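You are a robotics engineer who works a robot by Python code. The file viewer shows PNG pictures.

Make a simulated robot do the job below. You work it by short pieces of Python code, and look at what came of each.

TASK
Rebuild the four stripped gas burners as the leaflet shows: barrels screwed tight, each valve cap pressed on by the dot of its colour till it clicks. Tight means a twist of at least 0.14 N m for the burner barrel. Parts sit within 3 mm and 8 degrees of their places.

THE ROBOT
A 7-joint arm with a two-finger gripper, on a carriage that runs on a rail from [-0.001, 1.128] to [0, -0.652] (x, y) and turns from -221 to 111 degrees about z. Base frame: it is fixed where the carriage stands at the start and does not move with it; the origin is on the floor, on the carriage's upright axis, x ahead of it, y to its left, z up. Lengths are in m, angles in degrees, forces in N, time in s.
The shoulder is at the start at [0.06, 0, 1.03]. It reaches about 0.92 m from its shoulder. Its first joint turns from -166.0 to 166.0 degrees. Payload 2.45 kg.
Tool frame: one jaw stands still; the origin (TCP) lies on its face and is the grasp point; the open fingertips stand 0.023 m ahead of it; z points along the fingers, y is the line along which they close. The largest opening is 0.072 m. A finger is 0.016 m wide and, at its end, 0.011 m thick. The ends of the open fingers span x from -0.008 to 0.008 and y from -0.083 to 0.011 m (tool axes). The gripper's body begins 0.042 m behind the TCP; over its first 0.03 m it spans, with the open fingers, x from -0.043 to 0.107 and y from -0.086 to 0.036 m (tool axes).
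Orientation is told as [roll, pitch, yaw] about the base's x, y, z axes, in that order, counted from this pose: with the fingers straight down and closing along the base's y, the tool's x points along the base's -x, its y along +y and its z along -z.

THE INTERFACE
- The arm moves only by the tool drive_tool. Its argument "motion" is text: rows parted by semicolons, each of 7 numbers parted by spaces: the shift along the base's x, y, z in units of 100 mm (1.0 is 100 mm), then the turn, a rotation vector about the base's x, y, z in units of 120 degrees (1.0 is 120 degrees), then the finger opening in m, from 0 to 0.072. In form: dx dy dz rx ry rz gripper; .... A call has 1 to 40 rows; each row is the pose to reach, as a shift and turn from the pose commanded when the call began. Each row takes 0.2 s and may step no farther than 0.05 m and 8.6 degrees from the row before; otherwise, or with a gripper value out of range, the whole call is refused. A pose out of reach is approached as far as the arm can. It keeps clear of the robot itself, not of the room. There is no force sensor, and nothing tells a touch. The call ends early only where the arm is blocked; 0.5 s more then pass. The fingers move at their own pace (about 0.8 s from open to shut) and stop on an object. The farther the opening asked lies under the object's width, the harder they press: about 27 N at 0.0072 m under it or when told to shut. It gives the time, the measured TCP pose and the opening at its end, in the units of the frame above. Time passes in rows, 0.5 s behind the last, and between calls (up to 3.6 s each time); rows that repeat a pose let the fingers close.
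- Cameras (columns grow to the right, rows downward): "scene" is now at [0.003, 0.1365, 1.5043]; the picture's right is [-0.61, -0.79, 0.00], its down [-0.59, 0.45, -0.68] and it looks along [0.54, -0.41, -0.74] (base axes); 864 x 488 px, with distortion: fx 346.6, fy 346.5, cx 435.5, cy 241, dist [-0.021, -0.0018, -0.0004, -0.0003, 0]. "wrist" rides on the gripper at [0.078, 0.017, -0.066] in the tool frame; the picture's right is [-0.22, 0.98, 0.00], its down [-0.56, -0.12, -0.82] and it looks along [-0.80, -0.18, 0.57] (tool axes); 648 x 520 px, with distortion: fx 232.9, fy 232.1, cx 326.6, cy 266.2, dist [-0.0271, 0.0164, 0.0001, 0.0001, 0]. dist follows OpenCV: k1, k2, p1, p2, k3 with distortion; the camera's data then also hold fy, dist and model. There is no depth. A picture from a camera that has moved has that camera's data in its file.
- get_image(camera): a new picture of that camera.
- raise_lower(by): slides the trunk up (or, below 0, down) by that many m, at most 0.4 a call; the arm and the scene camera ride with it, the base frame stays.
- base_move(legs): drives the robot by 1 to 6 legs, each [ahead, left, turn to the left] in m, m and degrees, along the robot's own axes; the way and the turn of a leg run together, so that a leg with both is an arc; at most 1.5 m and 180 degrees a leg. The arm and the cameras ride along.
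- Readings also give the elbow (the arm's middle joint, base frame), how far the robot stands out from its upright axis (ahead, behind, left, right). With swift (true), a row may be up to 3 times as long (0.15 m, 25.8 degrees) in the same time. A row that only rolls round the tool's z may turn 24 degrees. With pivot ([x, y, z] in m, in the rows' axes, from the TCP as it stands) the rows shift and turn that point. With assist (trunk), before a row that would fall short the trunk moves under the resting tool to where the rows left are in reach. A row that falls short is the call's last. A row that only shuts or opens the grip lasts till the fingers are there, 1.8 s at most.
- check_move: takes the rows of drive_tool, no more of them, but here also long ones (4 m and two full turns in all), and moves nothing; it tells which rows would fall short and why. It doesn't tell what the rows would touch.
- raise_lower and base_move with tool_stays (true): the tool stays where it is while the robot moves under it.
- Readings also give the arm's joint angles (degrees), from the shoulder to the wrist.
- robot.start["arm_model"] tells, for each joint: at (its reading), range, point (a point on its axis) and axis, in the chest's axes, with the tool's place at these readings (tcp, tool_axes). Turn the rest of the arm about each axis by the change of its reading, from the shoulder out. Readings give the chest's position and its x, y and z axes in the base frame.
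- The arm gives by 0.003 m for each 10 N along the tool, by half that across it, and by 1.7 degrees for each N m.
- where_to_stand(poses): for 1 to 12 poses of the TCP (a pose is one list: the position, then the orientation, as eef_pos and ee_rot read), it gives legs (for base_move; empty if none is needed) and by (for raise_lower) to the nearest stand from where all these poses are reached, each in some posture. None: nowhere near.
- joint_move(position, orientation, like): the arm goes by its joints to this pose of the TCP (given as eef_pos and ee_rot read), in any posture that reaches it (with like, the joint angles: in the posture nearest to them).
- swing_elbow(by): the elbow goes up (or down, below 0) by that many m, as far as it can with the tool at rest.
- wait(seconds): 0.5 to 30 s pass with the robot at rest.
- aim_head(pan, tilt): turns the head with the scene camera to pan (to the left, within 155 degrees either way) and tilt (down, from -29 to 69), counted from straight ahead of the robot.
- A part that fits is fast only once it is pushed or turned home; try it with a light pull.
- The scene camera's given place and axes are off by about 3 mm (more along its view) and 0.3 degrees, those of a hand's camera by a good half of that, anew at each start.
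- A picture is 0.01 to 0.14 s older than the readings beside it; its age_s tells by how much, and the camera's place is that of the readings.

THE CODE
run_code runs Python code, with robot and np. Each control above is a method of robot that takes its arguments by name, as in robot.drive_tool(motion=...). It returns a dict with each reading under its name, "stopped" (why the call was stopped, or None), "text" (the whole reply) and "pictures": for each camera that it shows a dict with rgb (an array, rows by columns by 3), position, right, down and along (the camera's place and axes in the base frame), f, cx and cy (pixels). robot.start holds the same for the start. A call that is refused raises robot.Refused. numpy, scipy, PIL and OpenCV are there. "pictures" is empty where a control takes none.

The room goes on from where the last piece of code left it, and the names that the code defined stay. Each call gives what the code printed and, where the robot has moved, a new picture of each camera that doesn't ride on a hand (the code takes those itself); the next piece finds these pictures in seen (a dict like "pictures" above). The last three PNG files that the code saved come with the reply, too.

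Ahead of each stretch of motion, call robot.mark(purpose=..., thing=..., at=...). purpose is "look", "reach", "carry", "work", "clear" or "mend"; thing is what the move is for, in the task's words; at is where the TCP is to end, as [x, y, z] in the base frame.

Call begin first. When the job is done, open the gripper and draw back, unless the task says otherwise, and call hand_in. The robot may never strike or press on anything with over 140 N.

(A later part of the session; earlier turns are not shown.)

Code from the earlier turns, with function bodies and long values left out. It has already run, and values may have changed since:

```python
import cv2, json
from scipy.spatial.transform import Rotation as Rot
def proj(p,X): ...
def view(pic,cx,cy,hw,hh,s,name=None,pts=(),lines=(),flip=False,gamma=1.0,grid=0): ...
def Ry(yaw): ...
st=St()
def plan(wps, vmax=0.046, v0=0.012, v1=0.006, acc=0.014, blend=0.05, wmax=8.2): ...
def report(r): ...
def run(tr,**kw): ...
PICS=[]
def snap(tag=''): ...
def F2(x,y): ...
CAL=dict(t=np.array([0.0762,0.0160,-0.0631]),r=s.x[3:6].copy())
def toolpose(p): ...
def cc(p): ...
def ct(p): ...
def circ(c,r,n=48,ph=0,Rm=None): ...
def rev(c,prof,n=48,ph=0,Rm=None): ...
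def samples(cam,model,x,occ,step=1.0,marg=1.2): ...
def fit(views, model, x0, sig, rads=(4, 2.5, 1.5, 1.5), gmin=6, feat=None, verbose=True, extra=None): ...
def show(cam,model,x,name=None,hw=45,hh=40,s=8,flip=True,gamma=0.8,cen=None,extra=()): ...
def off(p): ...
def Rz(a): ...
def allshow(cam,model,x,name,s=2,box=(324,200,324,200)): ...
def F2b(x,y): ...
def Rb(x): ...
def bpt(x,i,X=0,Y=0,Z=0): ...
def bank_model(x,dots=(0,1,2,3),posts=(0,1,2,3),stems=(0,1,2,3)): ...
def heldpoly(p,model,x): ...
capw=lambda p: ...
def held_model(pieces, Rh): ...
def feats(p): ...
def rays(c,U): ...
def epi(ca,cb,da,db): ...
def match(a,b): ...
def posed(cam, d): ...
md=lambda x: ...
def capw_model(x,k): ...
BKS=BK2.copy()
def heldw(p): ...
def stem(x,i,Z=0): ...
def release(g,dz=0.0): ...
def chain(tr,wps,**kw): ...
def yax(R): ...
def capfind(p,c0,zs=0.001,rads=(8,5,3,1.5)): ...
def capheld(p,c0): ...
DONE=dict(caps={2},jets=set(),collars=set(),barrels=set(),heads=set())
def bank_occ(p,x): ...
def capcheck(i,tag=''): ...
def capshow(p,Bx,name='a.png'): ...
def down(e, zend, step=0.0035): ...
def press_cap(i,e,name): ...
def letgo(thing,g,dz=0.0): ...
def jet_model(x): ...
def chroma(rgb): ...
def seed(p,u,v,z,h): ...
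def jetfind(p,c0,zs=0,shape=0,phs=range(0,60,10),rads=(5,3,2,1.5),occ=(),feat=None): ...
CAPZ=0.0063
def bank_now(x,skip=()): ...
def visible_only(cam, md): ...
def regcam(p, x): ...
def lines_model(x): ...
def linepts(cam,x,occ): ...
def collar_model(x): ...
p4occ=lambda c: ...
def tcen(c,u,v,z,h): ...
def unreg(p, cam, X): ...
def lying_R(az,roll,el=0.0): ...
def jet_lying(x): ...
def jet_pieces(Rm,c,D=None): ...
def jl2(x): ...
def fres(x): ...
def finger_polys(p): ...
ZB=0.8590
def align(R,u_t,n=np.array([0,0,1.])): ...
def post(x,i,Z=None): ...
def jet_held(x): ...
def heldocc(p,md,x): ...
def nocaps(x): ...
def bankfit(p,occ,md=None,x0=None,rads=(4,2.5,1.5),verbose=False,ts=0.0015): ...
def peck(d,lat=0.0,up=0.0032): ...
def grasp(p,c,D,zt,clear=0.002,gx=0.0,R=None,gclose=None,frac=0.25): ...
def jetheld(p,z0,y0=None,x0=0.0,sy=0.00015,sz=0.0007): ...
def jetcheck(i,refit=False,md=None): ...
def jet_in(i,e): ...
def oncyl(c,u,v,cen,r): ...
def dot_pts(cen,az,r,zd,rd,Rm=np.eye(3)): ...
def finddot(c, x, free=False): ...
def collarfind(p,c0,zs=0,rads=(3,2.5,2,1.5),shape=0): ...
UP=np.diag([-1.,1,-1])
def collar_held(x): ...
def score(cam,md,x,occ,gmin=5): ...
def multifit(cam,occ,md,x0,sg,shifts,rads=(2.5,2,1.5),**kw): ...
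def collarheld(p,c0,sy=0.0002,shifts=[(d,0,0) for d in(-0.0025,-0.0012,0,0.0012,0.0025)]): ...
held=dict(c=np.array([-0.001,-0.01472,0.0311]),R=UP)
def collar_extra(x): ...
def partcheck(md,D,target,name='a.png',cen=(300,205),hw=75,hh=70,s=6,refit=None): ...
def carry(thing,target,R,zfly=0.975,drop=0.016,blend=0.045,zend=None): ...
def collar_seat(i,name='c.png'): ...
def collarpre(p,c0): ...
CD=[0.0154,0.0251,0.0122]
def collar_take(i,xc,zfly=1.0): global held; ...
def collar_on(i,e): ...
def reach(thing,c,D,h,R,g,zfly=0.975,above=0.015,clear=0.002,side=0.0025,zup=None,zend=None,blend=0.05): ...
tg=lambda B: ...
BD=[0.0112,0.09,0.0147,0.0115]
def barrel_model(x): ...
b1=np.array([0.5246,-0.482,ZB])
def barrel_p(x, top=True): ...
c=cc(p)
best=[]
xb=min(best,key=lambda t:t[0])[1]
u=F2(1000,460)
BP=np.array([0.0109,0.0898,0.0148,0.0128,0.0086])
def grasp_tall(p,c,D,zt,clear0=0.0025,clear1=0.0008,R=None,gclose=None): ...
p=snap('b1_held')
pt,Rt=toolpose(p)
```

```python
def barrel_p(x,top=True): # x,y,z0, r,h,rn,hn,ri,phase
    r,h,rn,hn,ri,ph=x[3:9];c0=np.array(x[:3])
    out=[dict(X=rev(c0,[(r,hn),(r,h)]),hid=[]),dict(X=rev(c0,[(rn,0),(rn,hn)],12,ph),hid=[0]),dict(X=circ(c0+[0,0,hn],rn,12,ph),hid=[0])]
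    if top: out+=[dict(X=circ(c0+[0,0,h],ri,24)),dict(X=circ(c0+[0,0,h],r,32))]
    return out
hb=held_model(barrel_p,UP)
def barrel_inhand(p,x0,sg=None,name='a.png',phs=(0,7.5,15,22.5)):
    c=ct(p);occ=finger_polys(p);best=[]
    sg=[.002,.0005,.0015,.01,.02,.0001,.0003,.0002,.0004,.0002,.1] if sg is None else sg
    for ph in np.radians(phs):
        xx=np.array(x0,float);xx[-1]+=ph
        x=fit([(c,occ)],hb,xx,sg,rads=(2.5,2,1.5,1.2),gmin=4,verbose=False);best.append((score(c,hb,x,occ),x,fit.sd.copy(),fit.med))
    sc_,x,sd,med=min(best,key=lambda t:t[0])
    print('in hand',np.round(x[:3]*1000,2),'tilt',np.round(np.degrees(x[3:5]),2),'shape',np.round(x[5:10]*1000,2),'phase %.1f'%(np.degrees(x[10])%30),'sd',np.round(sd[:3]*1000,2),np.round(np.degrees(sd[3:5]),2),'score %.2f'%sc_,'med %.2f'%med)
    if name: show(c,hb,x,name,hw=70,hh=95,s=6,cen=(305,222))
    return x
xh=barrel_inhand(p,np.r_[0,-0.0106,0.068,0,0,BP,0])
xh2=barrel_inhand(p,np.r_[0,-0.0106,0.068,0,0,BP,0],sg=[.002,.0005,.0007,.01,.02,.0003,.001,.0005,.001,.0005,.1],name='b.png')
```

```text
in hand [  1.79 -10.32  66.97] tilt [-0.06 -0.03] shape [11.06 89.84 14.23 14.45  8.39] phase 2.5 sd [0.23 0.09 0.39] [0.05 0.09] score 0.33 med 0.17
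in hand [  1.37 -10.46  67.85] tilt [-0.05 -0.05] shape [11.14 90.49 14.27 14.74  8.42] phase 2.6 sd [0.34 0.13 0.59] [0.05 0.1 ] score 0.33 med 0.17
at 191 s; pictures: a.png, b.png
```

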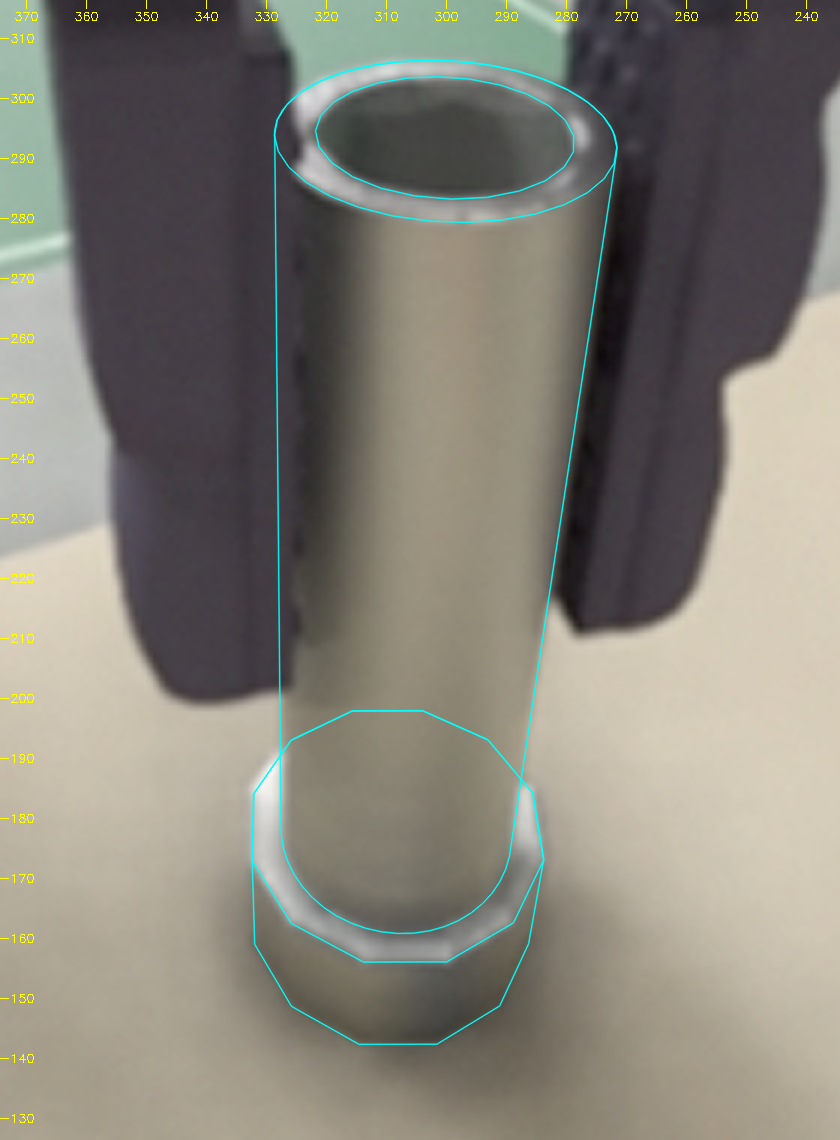

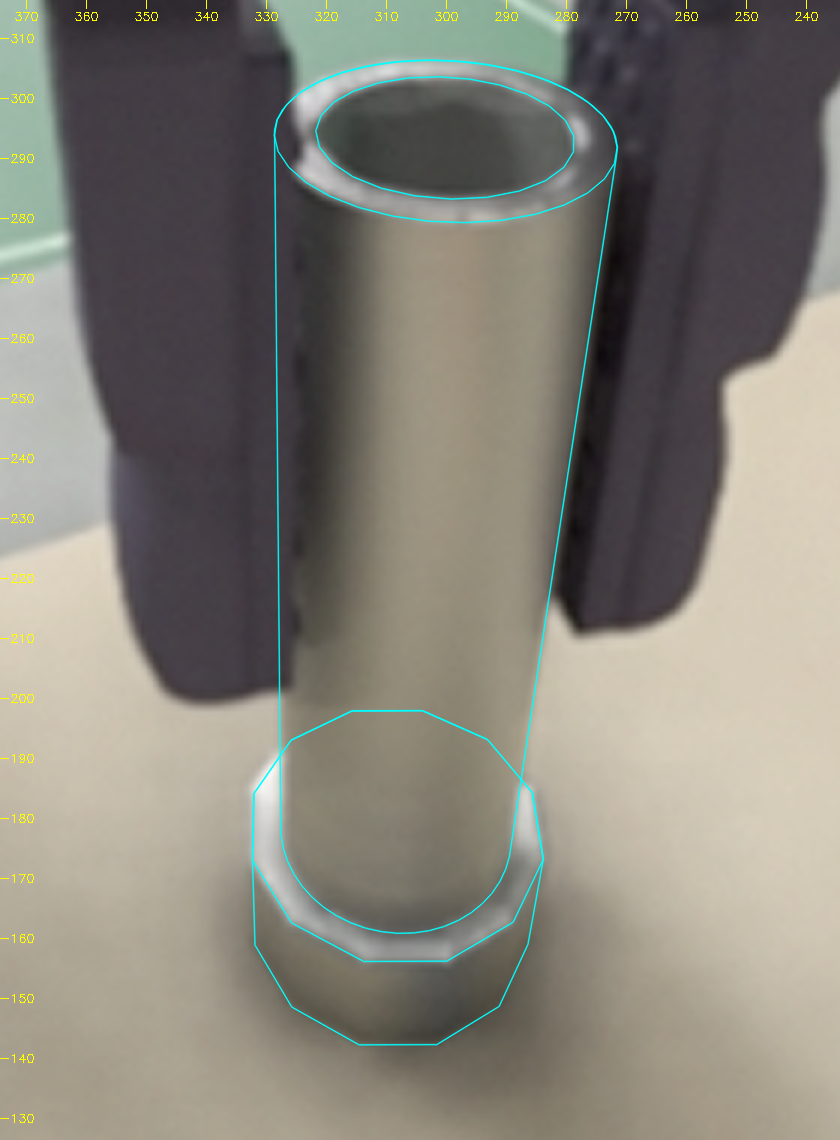

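```python
BP=np.array([0.01118,0.0908,0.01432,0.0148,0.00845])
held['c']=np.array([0.0011,-0.01055,0.0684]);held['R']=UP
xh=np.r_[held['c'],xh2[3:5],BP,xh2[-1]]
tgt=post(BKS,0,0.051+0.007)
r=carry('burner barrel',tgt,Ry(175),zfly=1.012,drop=0.03,blend=0.05,zend=1.018)
print(r['joints allow a turn about the tool\'s z of'] if 'joints allow a turn about the tool\'s z of' in r else r['text'])
p=snap('b1_over');pb1o=p
allshow(cc(p),visible_only(cc(p),bank_now),BKS,'a.png',s=2,box=(324,260,324,260));None
```

```text
t 195.2 stop None cmd [0.6027 0.1028 1.001 ] err mm [ 1.5 -0.3 -0.2] deg [-0.03 -0.3   0.1 ] gap 0.0216 q [-20.0, 60.9, 46.5, 50.6, -69.7, 97.3, -150.0] chest [-0.0001, -0.301, 1.0297]
[360.0, -20.0]
at 195 s; pictures: scene, a.png
```

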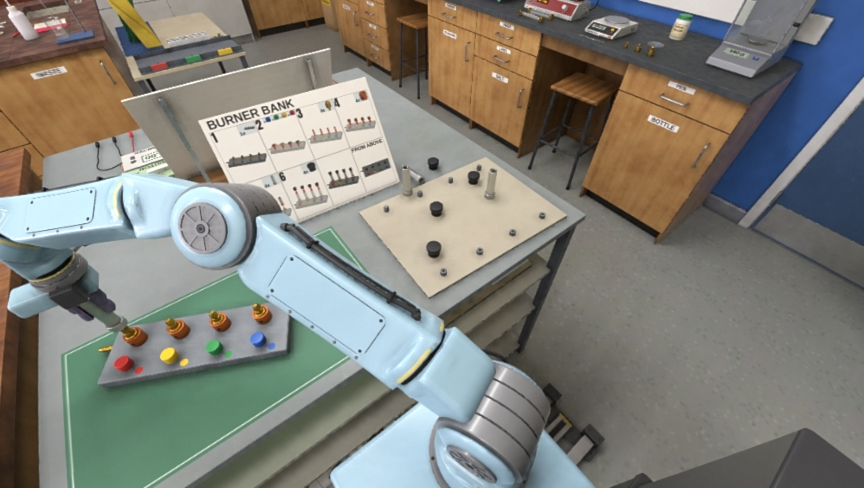

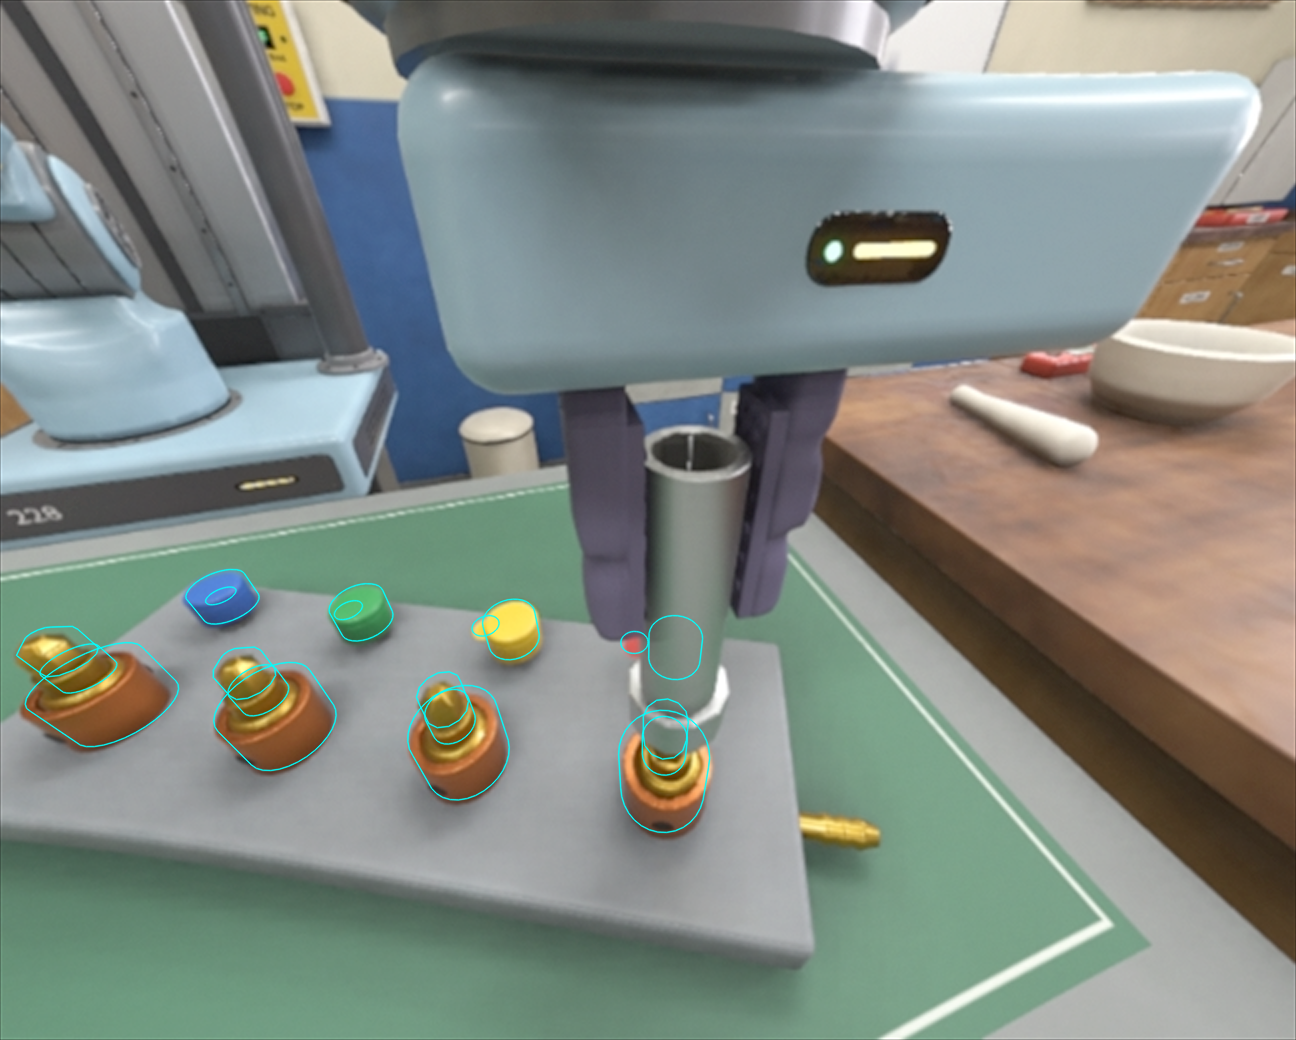

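```python
print(CD,CAPZ)
def bank2(x):
    sp,sX,dX,dY,dR,r1,h1,r2,h2,rh,rs,hs,rx,hx,ch=x[4:19];Rm=Rb(x);out=[];inner=[]
    for i in range(4):
        out.append(dict(X=circ(bpt(x,i,dX,dY,0.0002),dR,32,Rm=Rm),k=('dot',i)))
        out.append(dict(X=rev(stem(x,i,CAPZ),[(0.0123,0),(0.0123,0.0156),(0.0114,0.0165)],32,Rm=Rm),k=('cap',i)))
        c=bpt(x,i)
        out.append(dict(X=rev(c,[(CD[0],0),(CD[0],CD[1]-0.0006),(CD[0]-0.0006,CD[1])],32,Rm=Rm),k=('collar',i)))
        if i not in DONE['barrels']:
            out.append(dict(X=rev(c,[(r2,h1),(r2,h2)],32,Rm=Rm),k=('spigot',i)))
            out.append(dict(X=rev(c,[(0.0072,h2),(0.0072,h2+0.0115),(0.0035,h2+0.016)],12,Rm=Rm),skip=True,k=('jet',i)))
        else:
            out.append(dict(X=rev(c,[(0.0148,BZ),(0.0148,BZ+BP[3])],24,Rm=Rm),skip=True,k=('nut',i)))
            out.append(dict(X=rev(c,[(BP[0],BZ+BP[3]),(BP[0],BZ+BP[1])],32,Rm=Rm),k=('tube',i),skip=i in DONE['heads']))
            if i in DONE['heads']: out.append(dict(X=rev(c,[(0.015,BZ+BP[1]-0.014),(0.0195,BZ+BP[1]),(0.0195,BZ+BP[1]+0.018)],24,Rm=Rm),skip=True,k=('head',i)))
    for k,q in enumerate(out):
        q['hid']=[m for m,o in enumerate(out) if m!=k and not (q['k'][0]=='spigot' and o['k']==('collar',q['k'][1])) and not (q['k'][0]=='tube' and o['k'][0] in('collar','cap','dot'))]
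    return out
BZ=0.0255
occ=finger_polys(p)+heldocc(p,hb,xh)
Bx=bankfit(p,occ,bank2);Bx0=bankfit(p,occ,bank_now)
for B in (Bx,Bx0): print(np.round((heldw(p)-post(B,0,0.036))*1000,2))
xh3=barrel_inhand(p,xh,sg=[.001,.0003,.0003,.01,.02,0,0,0,0,0,.1],name=None,phs=(0,))
show(ct(p),hb,xh,'a.png',hw=50,hh=55,s=9,cen=(313,150),extra=[(np.vstack([q,q[:1]]),(255,0,0)) for q in samples(cc(p),visible_only(cc(p),bank2),Bx,[])[1]])
view(p,313,150,50,55,9,'b.png',flip=True,gamma=0.8)
allshow(cc(p),visible_only(cc(p),bank2),Bx,'c.png',s=4,box=(460,165,185,80));None
```

```text
[0.0154, 0.0251, 0.0122] 0.0063
bank [557.1    4.88 875.56] yaw -25.25 tilt [0.07 0.16] n 935 med 0.32
bank [557.92   5.53 876.58] yaw -25.19 tilt [ 0.04 -0.02] n 293 med 0.08
[ 0.74  1.27 22.14]
[ 0.14  0.55 21.01]
in hand [  1.2  -10.54  68.08] tilt [-0.11 -0.24] shape [11.18 90.8  14.32 14.8   8.45] phase 2.9 sd [0.04 0.03 0.06] [0.03 0.06] score 0.39 med 0.22
at 195 s; pictures: a.png, b.png, c.png
```

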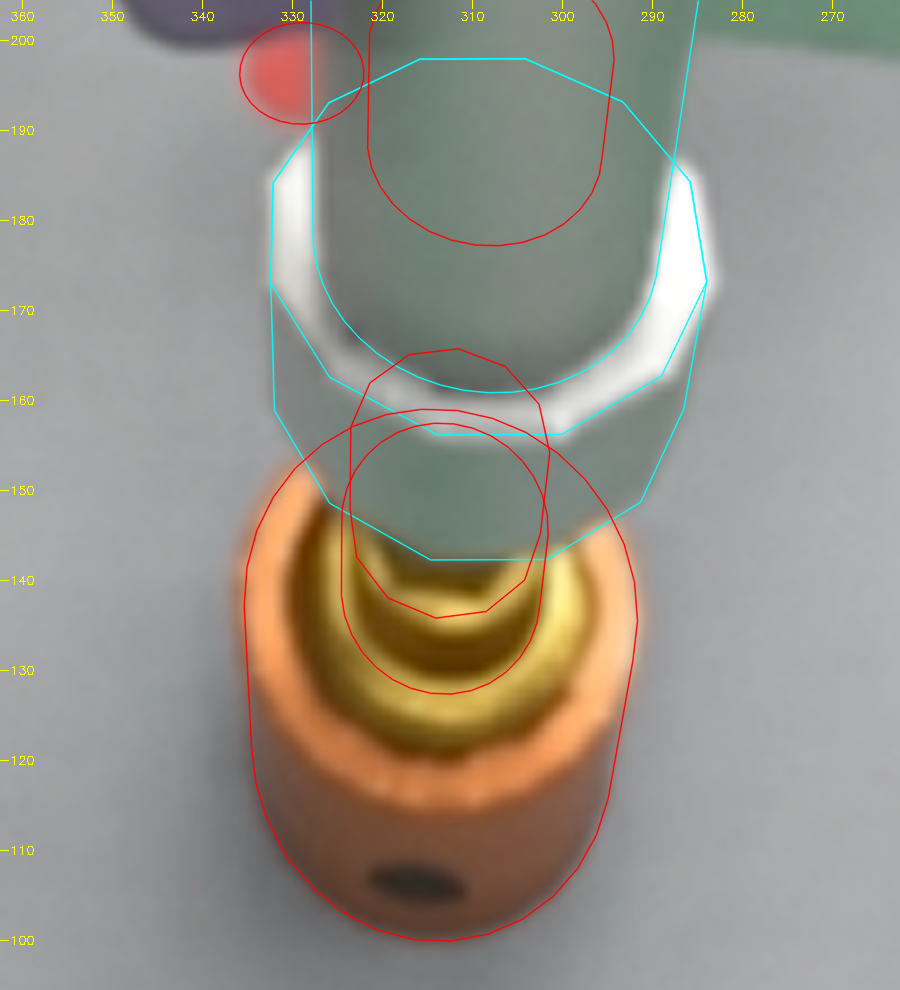

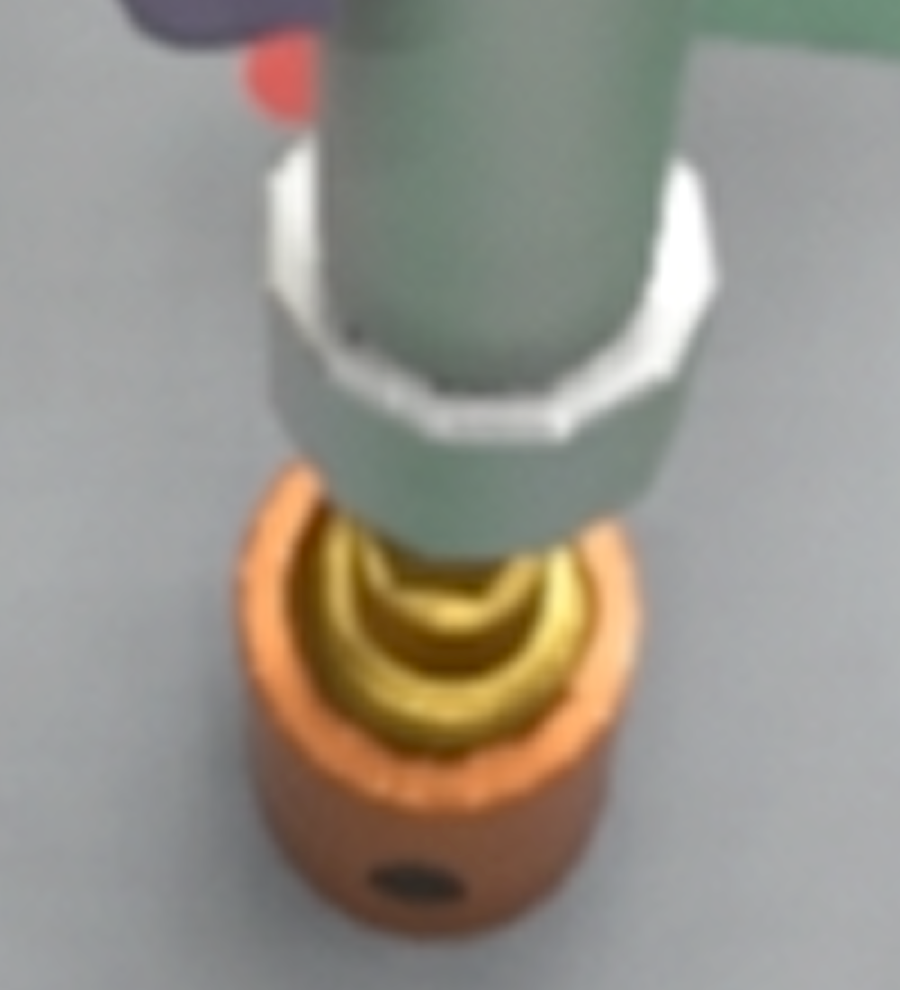

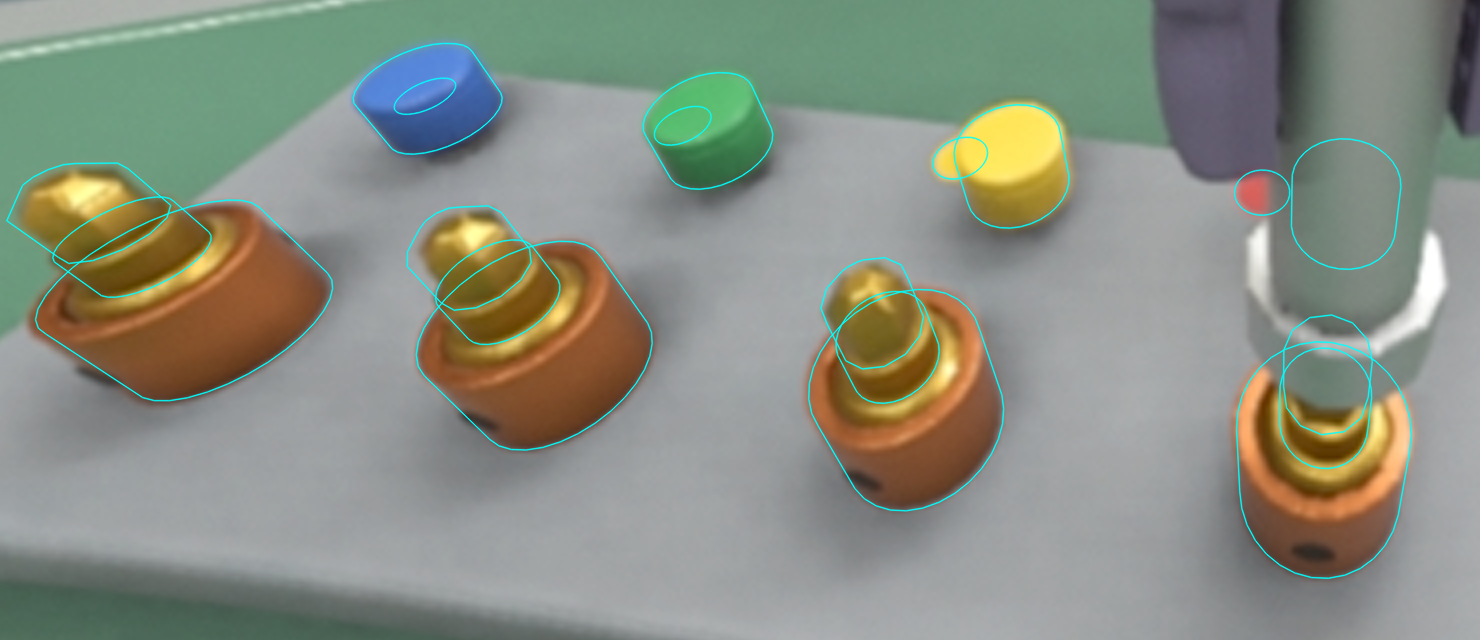

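```python
robot.mark(purpose='carry',thing='burner barrel',at=[0.602,0.102,0.975])
e=np.array([0.0003,0.0007,0.0215])
r=run(down(e,0.003,step=0.005))
def barrel_check(i,name='a.png'):
    p=snap('barrel');occ=finger_polys(p)+heldocc(p,hb,xh)
    Bs=[bankfit(p,occ,bank2),bankfit(p,occ,bank_now)]
    es=[heldw(p)-post(B,i,0.0357) for B in Bs];print('barrel - spigot top',np.round(np.array(es)*1000,2).tolist())
    show(ct(p),hb,xh,name,hw=50,hh=55,s=9,cen=(313,160),extra=[(np.vstack([q,q[:1]]),(255,0,0)) for q in samples(cc(p),visible_only(cc(p),bank2),Bs[0],[])[1]])
    return p,Bs,np.mean(es,0)
p,Bs,e=barrel_check(0)
view(p,313,160,50,55,9,'b.png',flip=True,gamma=0.8);None
```

```text
t 196.3 stop None cmd [0.6024 0.1021 0.9825] err mm [0.4 0.4 0.3] deg [-0.02 -0.2   0.1 ] gap 0.0216 q [-19.4, 61.8, 46.6, 52.6, -69.3, 94.3, -147.8] chest [0.0001, -0.301, 1.0297]
bank [558.13   4.09 874.42] yaw -25.30 tilt [0.23 0.19] n 933 med 0.31
bank [559.1    4.91 875.53] yaw -25.17 tilt [ 0.16 -0.05] n 298 med 0.09
barrel - spigot top [[-0.05, 1.65, 4.09], [-0.62, 0.67, 2.91]]
at 196 s; pictures: scene, a.png, b.png
```

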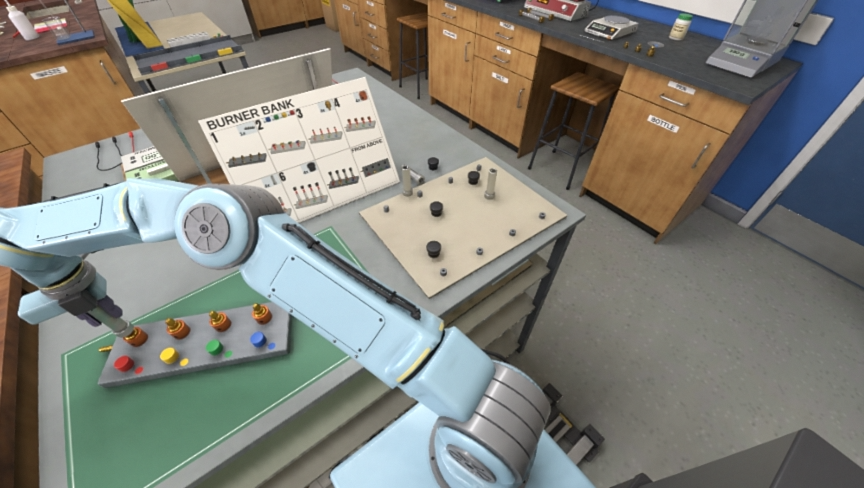

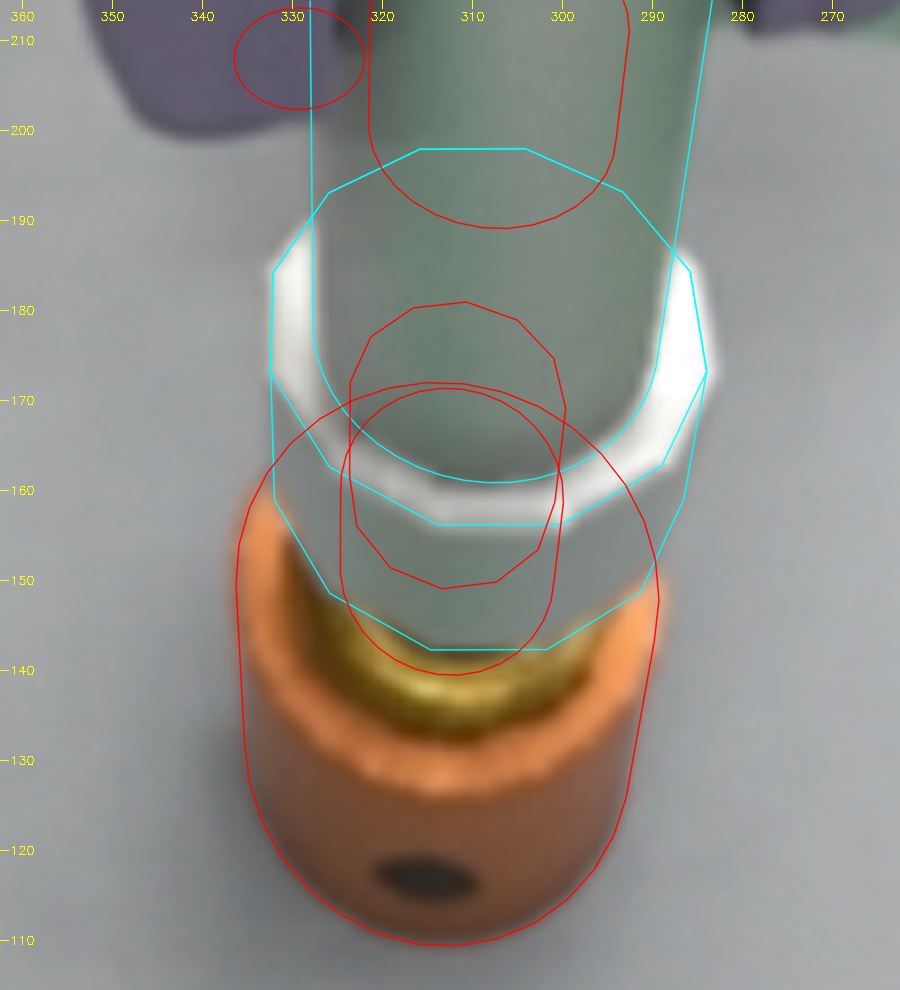

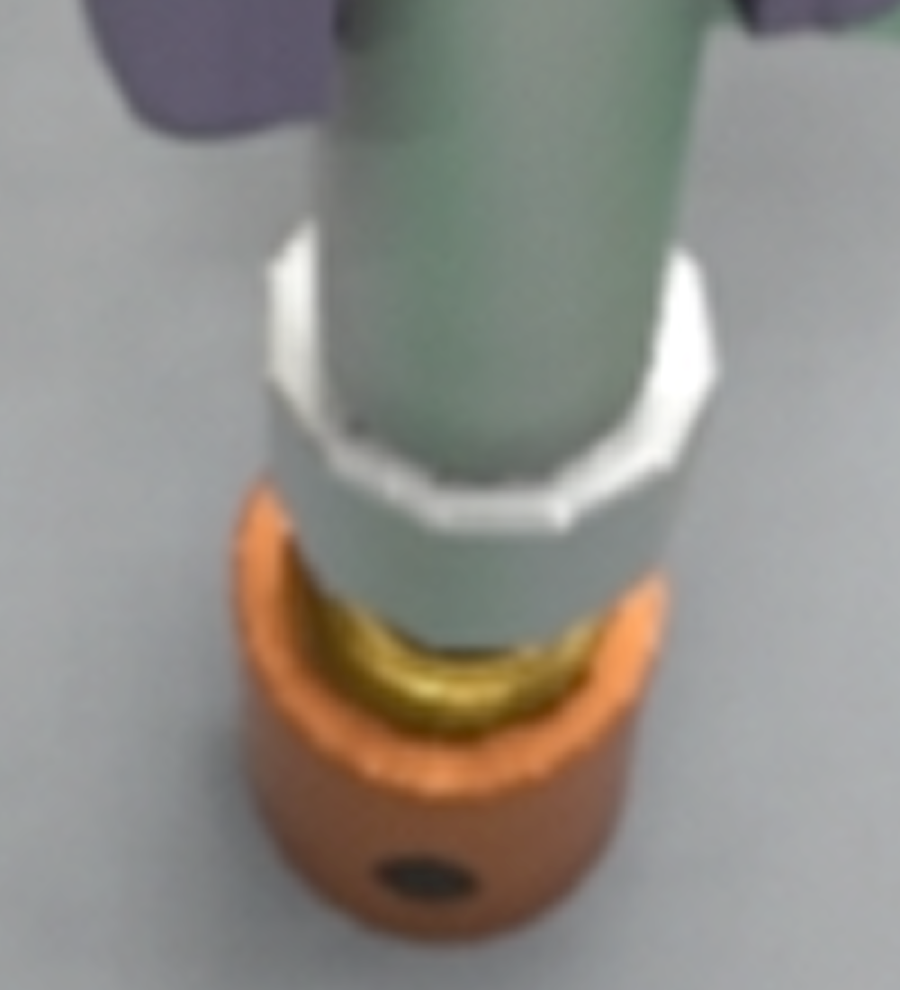

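```python
e=np.array([-0.0003,0.0010,0.0031])
tr=[(st.p+[-e[0],-e[1],-0.0012],st.R,st.g)]
tr+=[(tr[0][0]+[0,0,-d],st.R,st.g) for d in (0.002,0.004,0.006)]
r=run(tr)
p,Bs,e=barrel_check(0)
view(p,313,160,50,55,9,'b.png',flip=True,gamma=0.8);None
```

```text
t 197.4 stop None cmd [0.6027 0.1011 0.9753] err mm [1.9 0.5 0.6] deg [0.  0.  0.1] gap 0.0216 q [-19.0, 62.1, 46.7, 53.3, -69.1, 93.3, -147.3] chest [0.0002, -0.3007, 1.0297]
bank [559.02   5.04 874.  ] yaw -25.21 tilt [0.14 0.41] n 916 med 0.30
bank [560.33   5.88 875.56] yaw -25.17 tilt [ 0.08 -0.  ] n 309 med 0.17
barrel - spigot top [[0.31, 0.1, -2.14], [-0.67, -0.82, -3.94]]
at 197 s; pictures: scene, a.png, b.png
```

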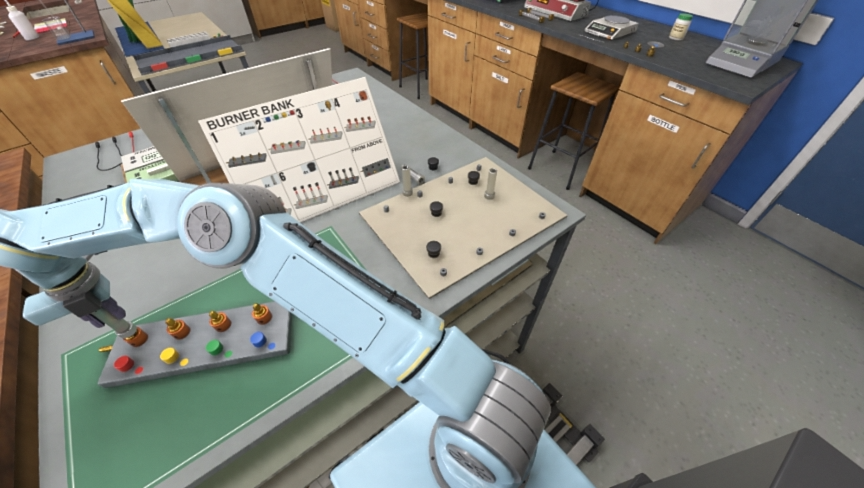

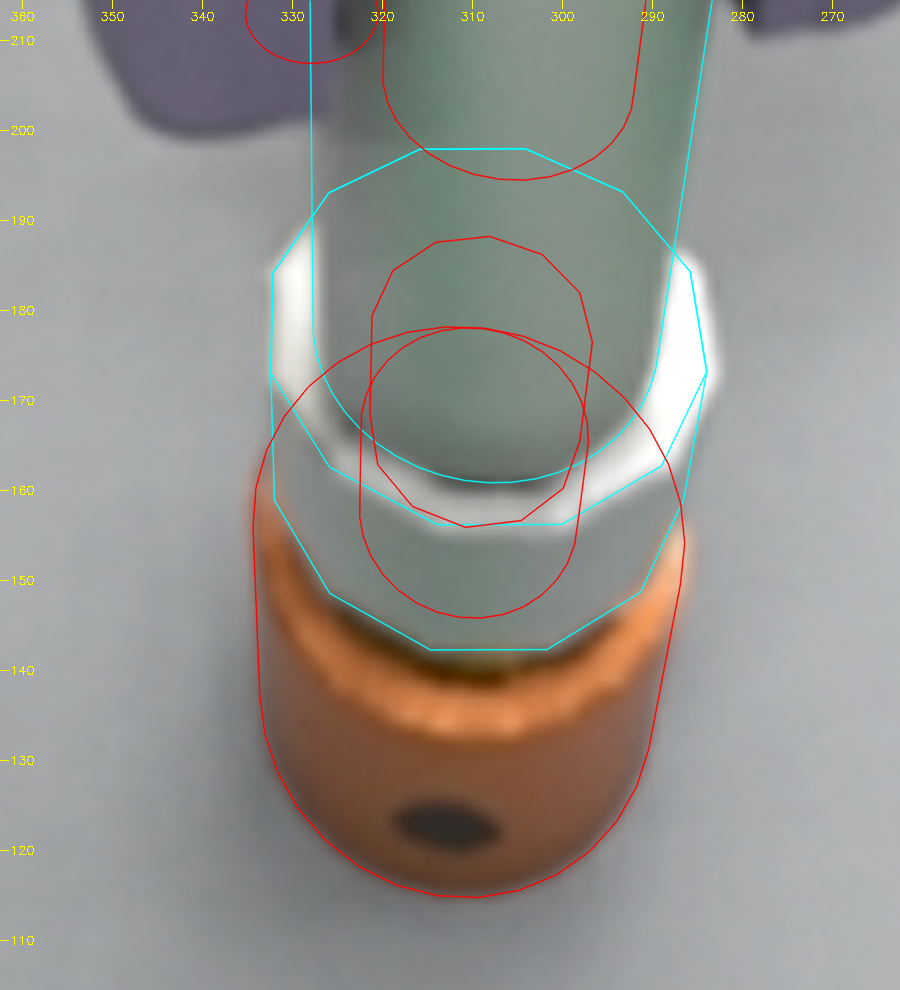

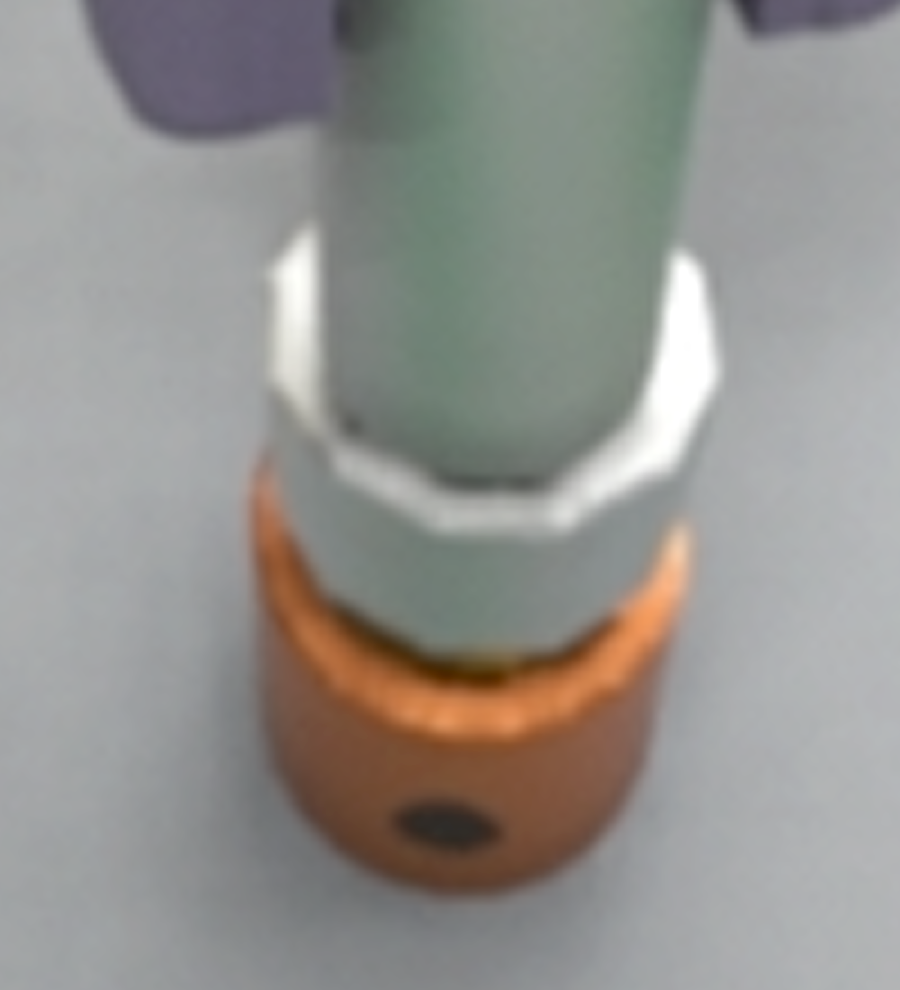

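```python
xh3=barrel_inhand(p,xh,sg=[.001,.0003,.0003,.01,.02,0,0,0,0,0,.1],name=None,phs=(0,))
r=run([(st.p+[0,0,-d],st.R,st.g) for d in (0.0015,0.003)])
p,Bs,e=barrel_check(0)
xh3=barrel_inhand(p,xh,sg=[.001,.0003,.0003,.01,.02,0,0,0,0,0,.1],name=None,phs=(0,))
view(p,313,160,50,55,9,'b.png',flip=True,gamma=0.8);None
```

```text
in hand [  1.49 -10.57  68.21] tilt [-0.11  0.09] shape [11.18 90.8  14.32 14.8   8.45] phase 3.1 sd [0.05 0.04 0.09] [0.04 0.08] score 0.50 med 0.34
t 197.8 stop None cmd [0.6027 0.1011 0.9723] err mm [1.8 0.5 3.5] deg [-0.01 -0.1   0.1 ] gap 0.0216 q [-19.0, 62.1, 46.7, 53.4, -69.0, 93.1, -147.1] chest [-0.0, -0.3008, 1.0298]
bank [558.75   4.65 874.68] yaw -25.26 tilt [0.15 0.29] n 926 med 0.30
bank [559.91   5.48 875.99] yaw -25.17 tilt [ 0.09 -0.01] n 309 med 0.09
barrel - spigot top [[0.57, 0.53, -2.89], [-0.23, -0.43, -4.36]]
in hand [  1.1  -10.5   68.64] tilt [ 0.03 -0.03] shape [11.18 90.8  14.32 14.8   8.45] phase 3.3 sd [0.04 0.03 0.08] [0.04 0.07] score 0.47 med 0.22
at 198 s; pictures: scene, a.png, b.png
```

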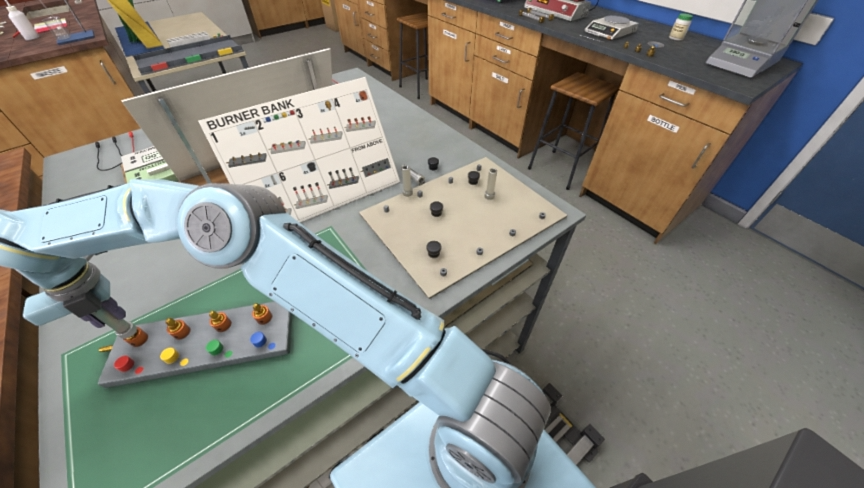

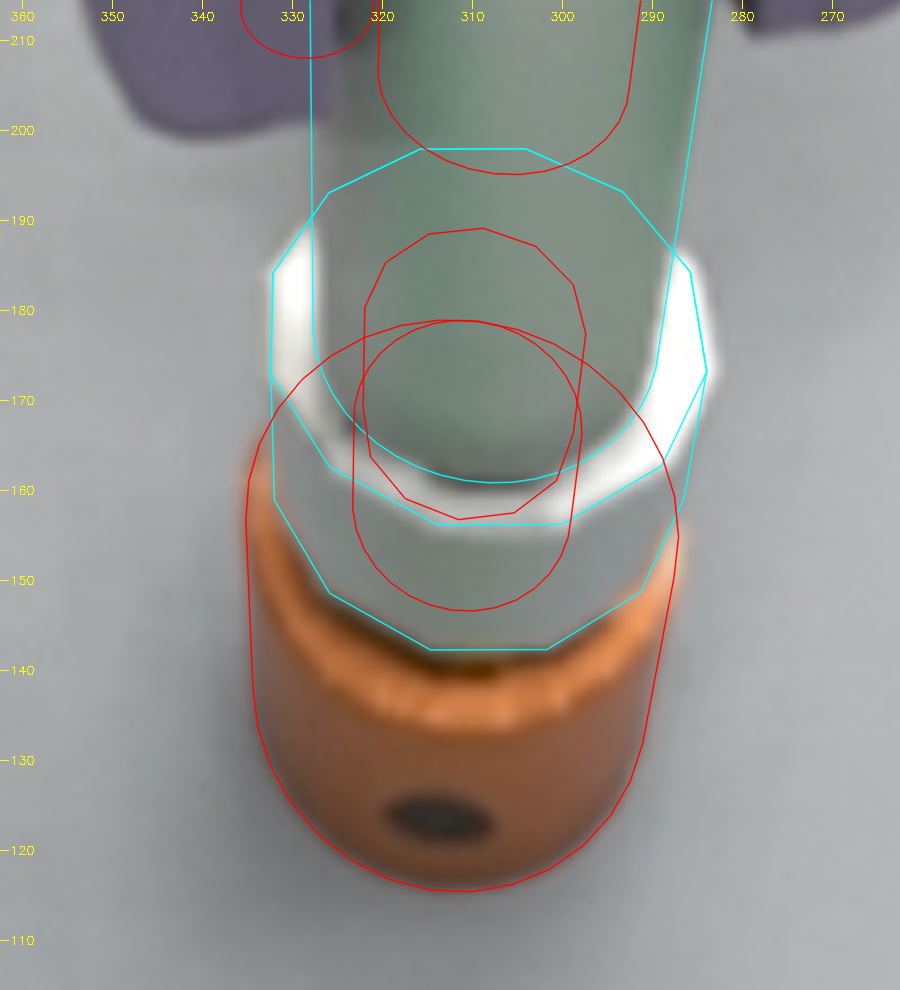

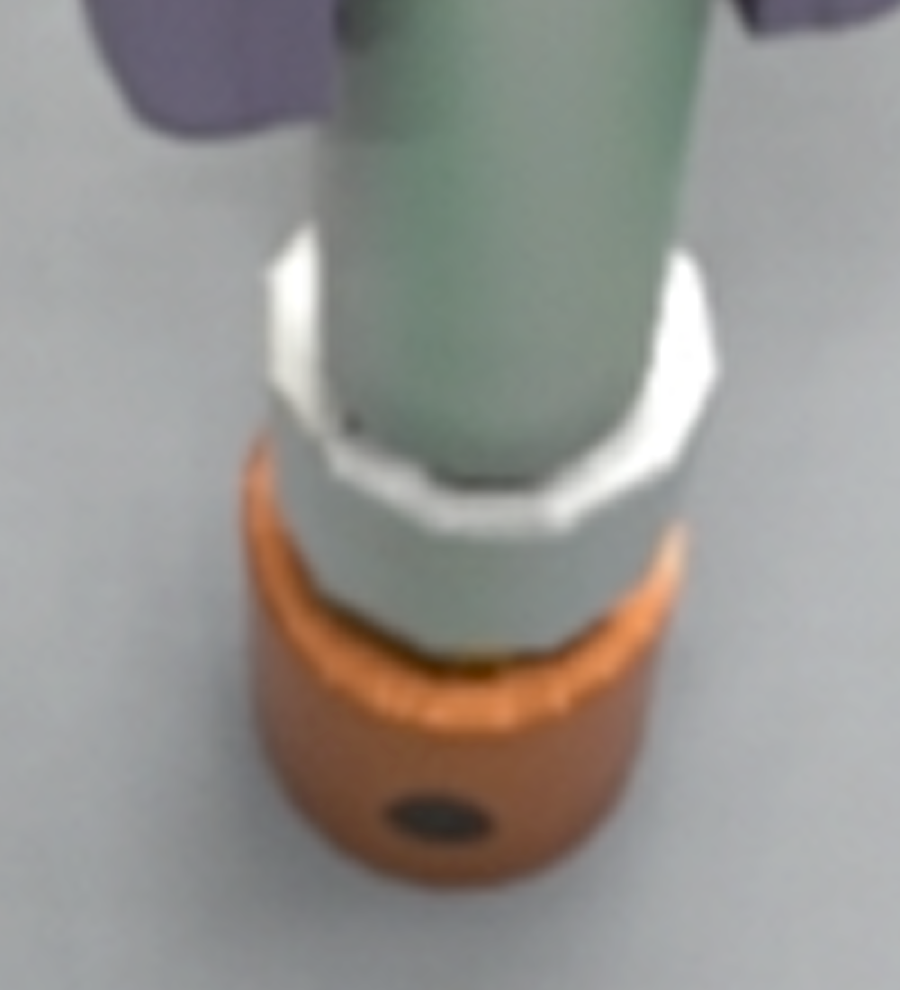

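```python
sv={k:set(v) for k,v in DONE.items()}
def post_cmd(p,B,i):
    pt,Rt=toolpose(p);ctool=Rt.T@(post(B,i,0.03)-pt);return p['cmd'][0]+p['cmd'][1]@ctool,ctool
res_=[]
for k in (78,79,80):
    q=PICS[k];DONE['collars']=set()
    occ=finger_polys(q)+[cv2.convexHull(proj(ct(q),rev([0,-0.015,0.0],[(0.018,0.0),(0.018,0.036)])).astype(np.float32))[:,0]]
    B=bankfit(q,occ,bank_now);a,b=post_cmd(q,B,0);print(k,np.round(a*1000,2),np.round(b*1000,2),'read',np.round(post(B,0,0.03)*1000,2));res_.append(a)
for k in sv: DONE[k]=sv[k]
for q in PICS[-4:]:
    B=bankfit(q,finger_polys(q)+heldocc(q,hb,xh),bank_now);a,b=post_cmd(q,B,0);print(np.round(a*1000,2),np.round(b*1000,2),'read',np.round(post(B,0,0.03)*1000,2));res_.append(a)
d=np.mean(res_[3:6],0)-np.mean(res_[:3],0);print(d, np.linalg.solve((Ry(175)-Ry(-24.7))[:2,:2],d[:2])*1000)
print(CAL)
```

```text
bank [553.41   5.41 874.39] yaw -25.13 tilt [0.03 0.08] n 1095 med 0.19
78 [604.06 111.87 904.16] [ -0.95 -16.24  32.55] read [604.41 114.03 904.39]
bank [553.42   3.84 874.6 ] yaw -25.20 tilt [0.03 0.06] n 1089 med 0.20
79 [603.61 112.18 904.16] [ -0.49 -14.84  23.58] read [604.56 112.4  904.6 ]
bank [553.88   4.46 874.22] yaw -25.23 tilt [ 0.15 -0.04] n 1007 med 0.19
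80 [604.93 112.35 902.77] [ -1.6  -14.13   2.14] read [605.   112.94 904.55]
bank [557.92   5.53 876.58] yaw -25.19 tilt [ 0.04 -0.02] n 293 med 0.08
[604.54 112.72 905.6 ] [  0.94 -10.03  95.41] read [608.99 114.1  906.68]
bank [559.1    4.91 875.53] yaw -25.17 tilt [ 0.16 -0.05] n 298 med 0.09
[605.04 111.87 905.5 ] [ 1.75 -9.95 77.01] read [610.1  113.43 905.87]
bank [560.33   5.88 875.56] yaw -25.17 tilt [ 0.08 -0.  ] n 309 med 0.17
[605.42 112.35 905.15] [  1.7  -11.43  70.16] read [611.37 114.45 905.71]
bank [559.91   5.48 875.99] yaw -25.17 tilt [ 0.09 -0.01] n 309 med 0.09
[604.98 111.96 902.57] [  1.29 -11.    69.74] read [610.94 114.05 906.16]
[0.0008 0.0002 0.0017] [ 0.3689 -0.1952]
{'t': array([ 0.0786,  0.0171, -0.066 ]), 'r': array([ 0.0006, -0.0022,  0.0005])}
at 198 s; pictures: none, as the robot has not moved
```

```python
def yaw_of(R): return np.degrees(np.arctan2(-R[1,0],-R[0,0]))
def turn_tr(deg,c,shift=(0,0,0),step=15.0,start=None):
    p0,R0,g=start or (st.p,st.R,st.g);n=int(np.ceil(abs(deg)/step-1e-6));A=p0+R0@c;tr=[]
    for k in range(1,n+1):
        R=Rz(np.radians(-deg*k/n))@R0;tr.append((A+np.array(shift)*k/n-R@c,R,g))
    return tr
def run_pivot(tr,c):
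    while tr:
        k=0;tot=0;Rl=st.R
        while k<min(40,len(tr)):
            tot+=Rot.from_matrix(tr[k][1]@Rl.T).magnitude();Rl=tr[k][1]
            if tot>np.radians(178): break
            k+=1
        part,tr=tr[:k],tr[k:];A=st.p+st.R@c;out=[]
        for p_,R,g in part:
            d=(p_+R@c-A)*10;rv=np.degrees(Rot.from_matrix(R@st.R.T).as_rotvec())/120
            out.append(' '.join('%.5f'%x for x in (*d,*rv))+' %.4f'%g)
        r=robot.drive_tool(motion='; '.join(out),pivot=(st.R@c).round(5).tolist())
        st.p,st.R,st.g=part[-1][0].copy(),part[-1][1],part[-1][2];st.r=r
        st.log.append((st.p.copy(),st.R.copy(),{k:v for k,v in r.items() if k!='pictures'}));report(r)
        if r['stopped']: print(r['text']);break
    return r
cpiv=np.array([0.00075,-0.0104,0.0])
sc_before=robot.get_image(camera='scene')['pictures']['scene']
robot.mark(purpose='work',thing='burner barrel',at=[0.594,0.113,0.972])
try:
    r=run_pivot(turn_tr(90,cpiv,shift=(0.0002,0.0005,0)),cpiv)
except robot.Refused as ex:
    print('refused',ex)
    r=run_pivot(turn_tr(90,cpiv),cpiv)
p,Bs,e=barrel_check(0)
xh3=barrel_inhand(p,xh,sg=[.001,.0003,.0003,.01,.02,0,0,0,0,0,.1],name=None,phs=(0,))
view(p,324,200,324,200,2,'b.png',flip=True,gamma=0.8);None
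```

```text
refused row 1 steps farther than a row can; nothing moved
Traceback (most recent call last):
  File "code116", line 30, in <module>
    r=run_pivot(turn_tr(90,cpiv),cpiv)
  File "code116", line 18, in run_pivot
    r=robot.drive_tool(motion='; '.join(out),pivot=(st.R@c).round(5).tolist())
Refused: row 1 steps farther than a row can; nothing moved
at 198 s; pictures: scene
```

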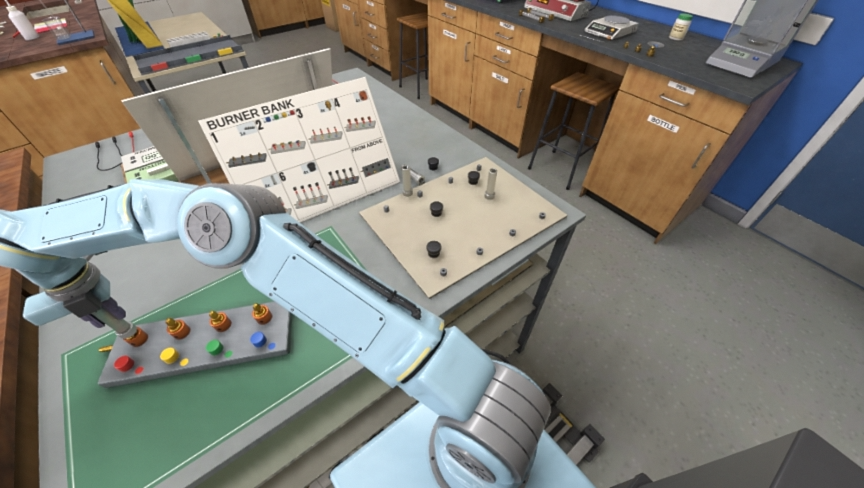

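```python
r=run(turn_tr(90,cpiv,shift=(0.0002,0.0005,0),step=8.5))
p,Bs,e=barrel_check(0)
xh3=barrel_inhand(p,xh,sg=[.001,.0003,.0003,.01,.02,0,0,0,0,0,.1],name=None,phs=(0,))
view(p,324,200,324,200,2,'b.png',flip=True,gamma=0.8);None
```

```text
t 200.5 stop None cmd [0.5943 0.1136 0.9723] err mm [1.  1.5 2.8] deg [ 0.  0. -0.] gap 0.0216 q [-22.4, 60.6, 40.2, 53.2, -62.4, 90.9, -57.3] chest [0.0002, -0.2995, 1.0293]
bank [553.61   3.2  875.17] yaw -26.31 tilt [0.17 0.28] n 420 med 0.19
bank [554.84   3.41 875.98] yaw -25.73 tilt [-0.14 -0.05] n 290 med 0.08
barrel - spigot top [[-0.03, 0.36, -3.28], [0.03, -0.57, -3.81]]
in hand [  1.21 -10.44  68.4 ] tilt [-0.04 -0.14] shape [11.18 90.8  14.32 14.8   8.45] phase 3.0 sd [0.04 0.03 0.05] [0.03 0.05] score 0.28 med 0.19
at 200 s; pictures: scene, a.png, b.png
```

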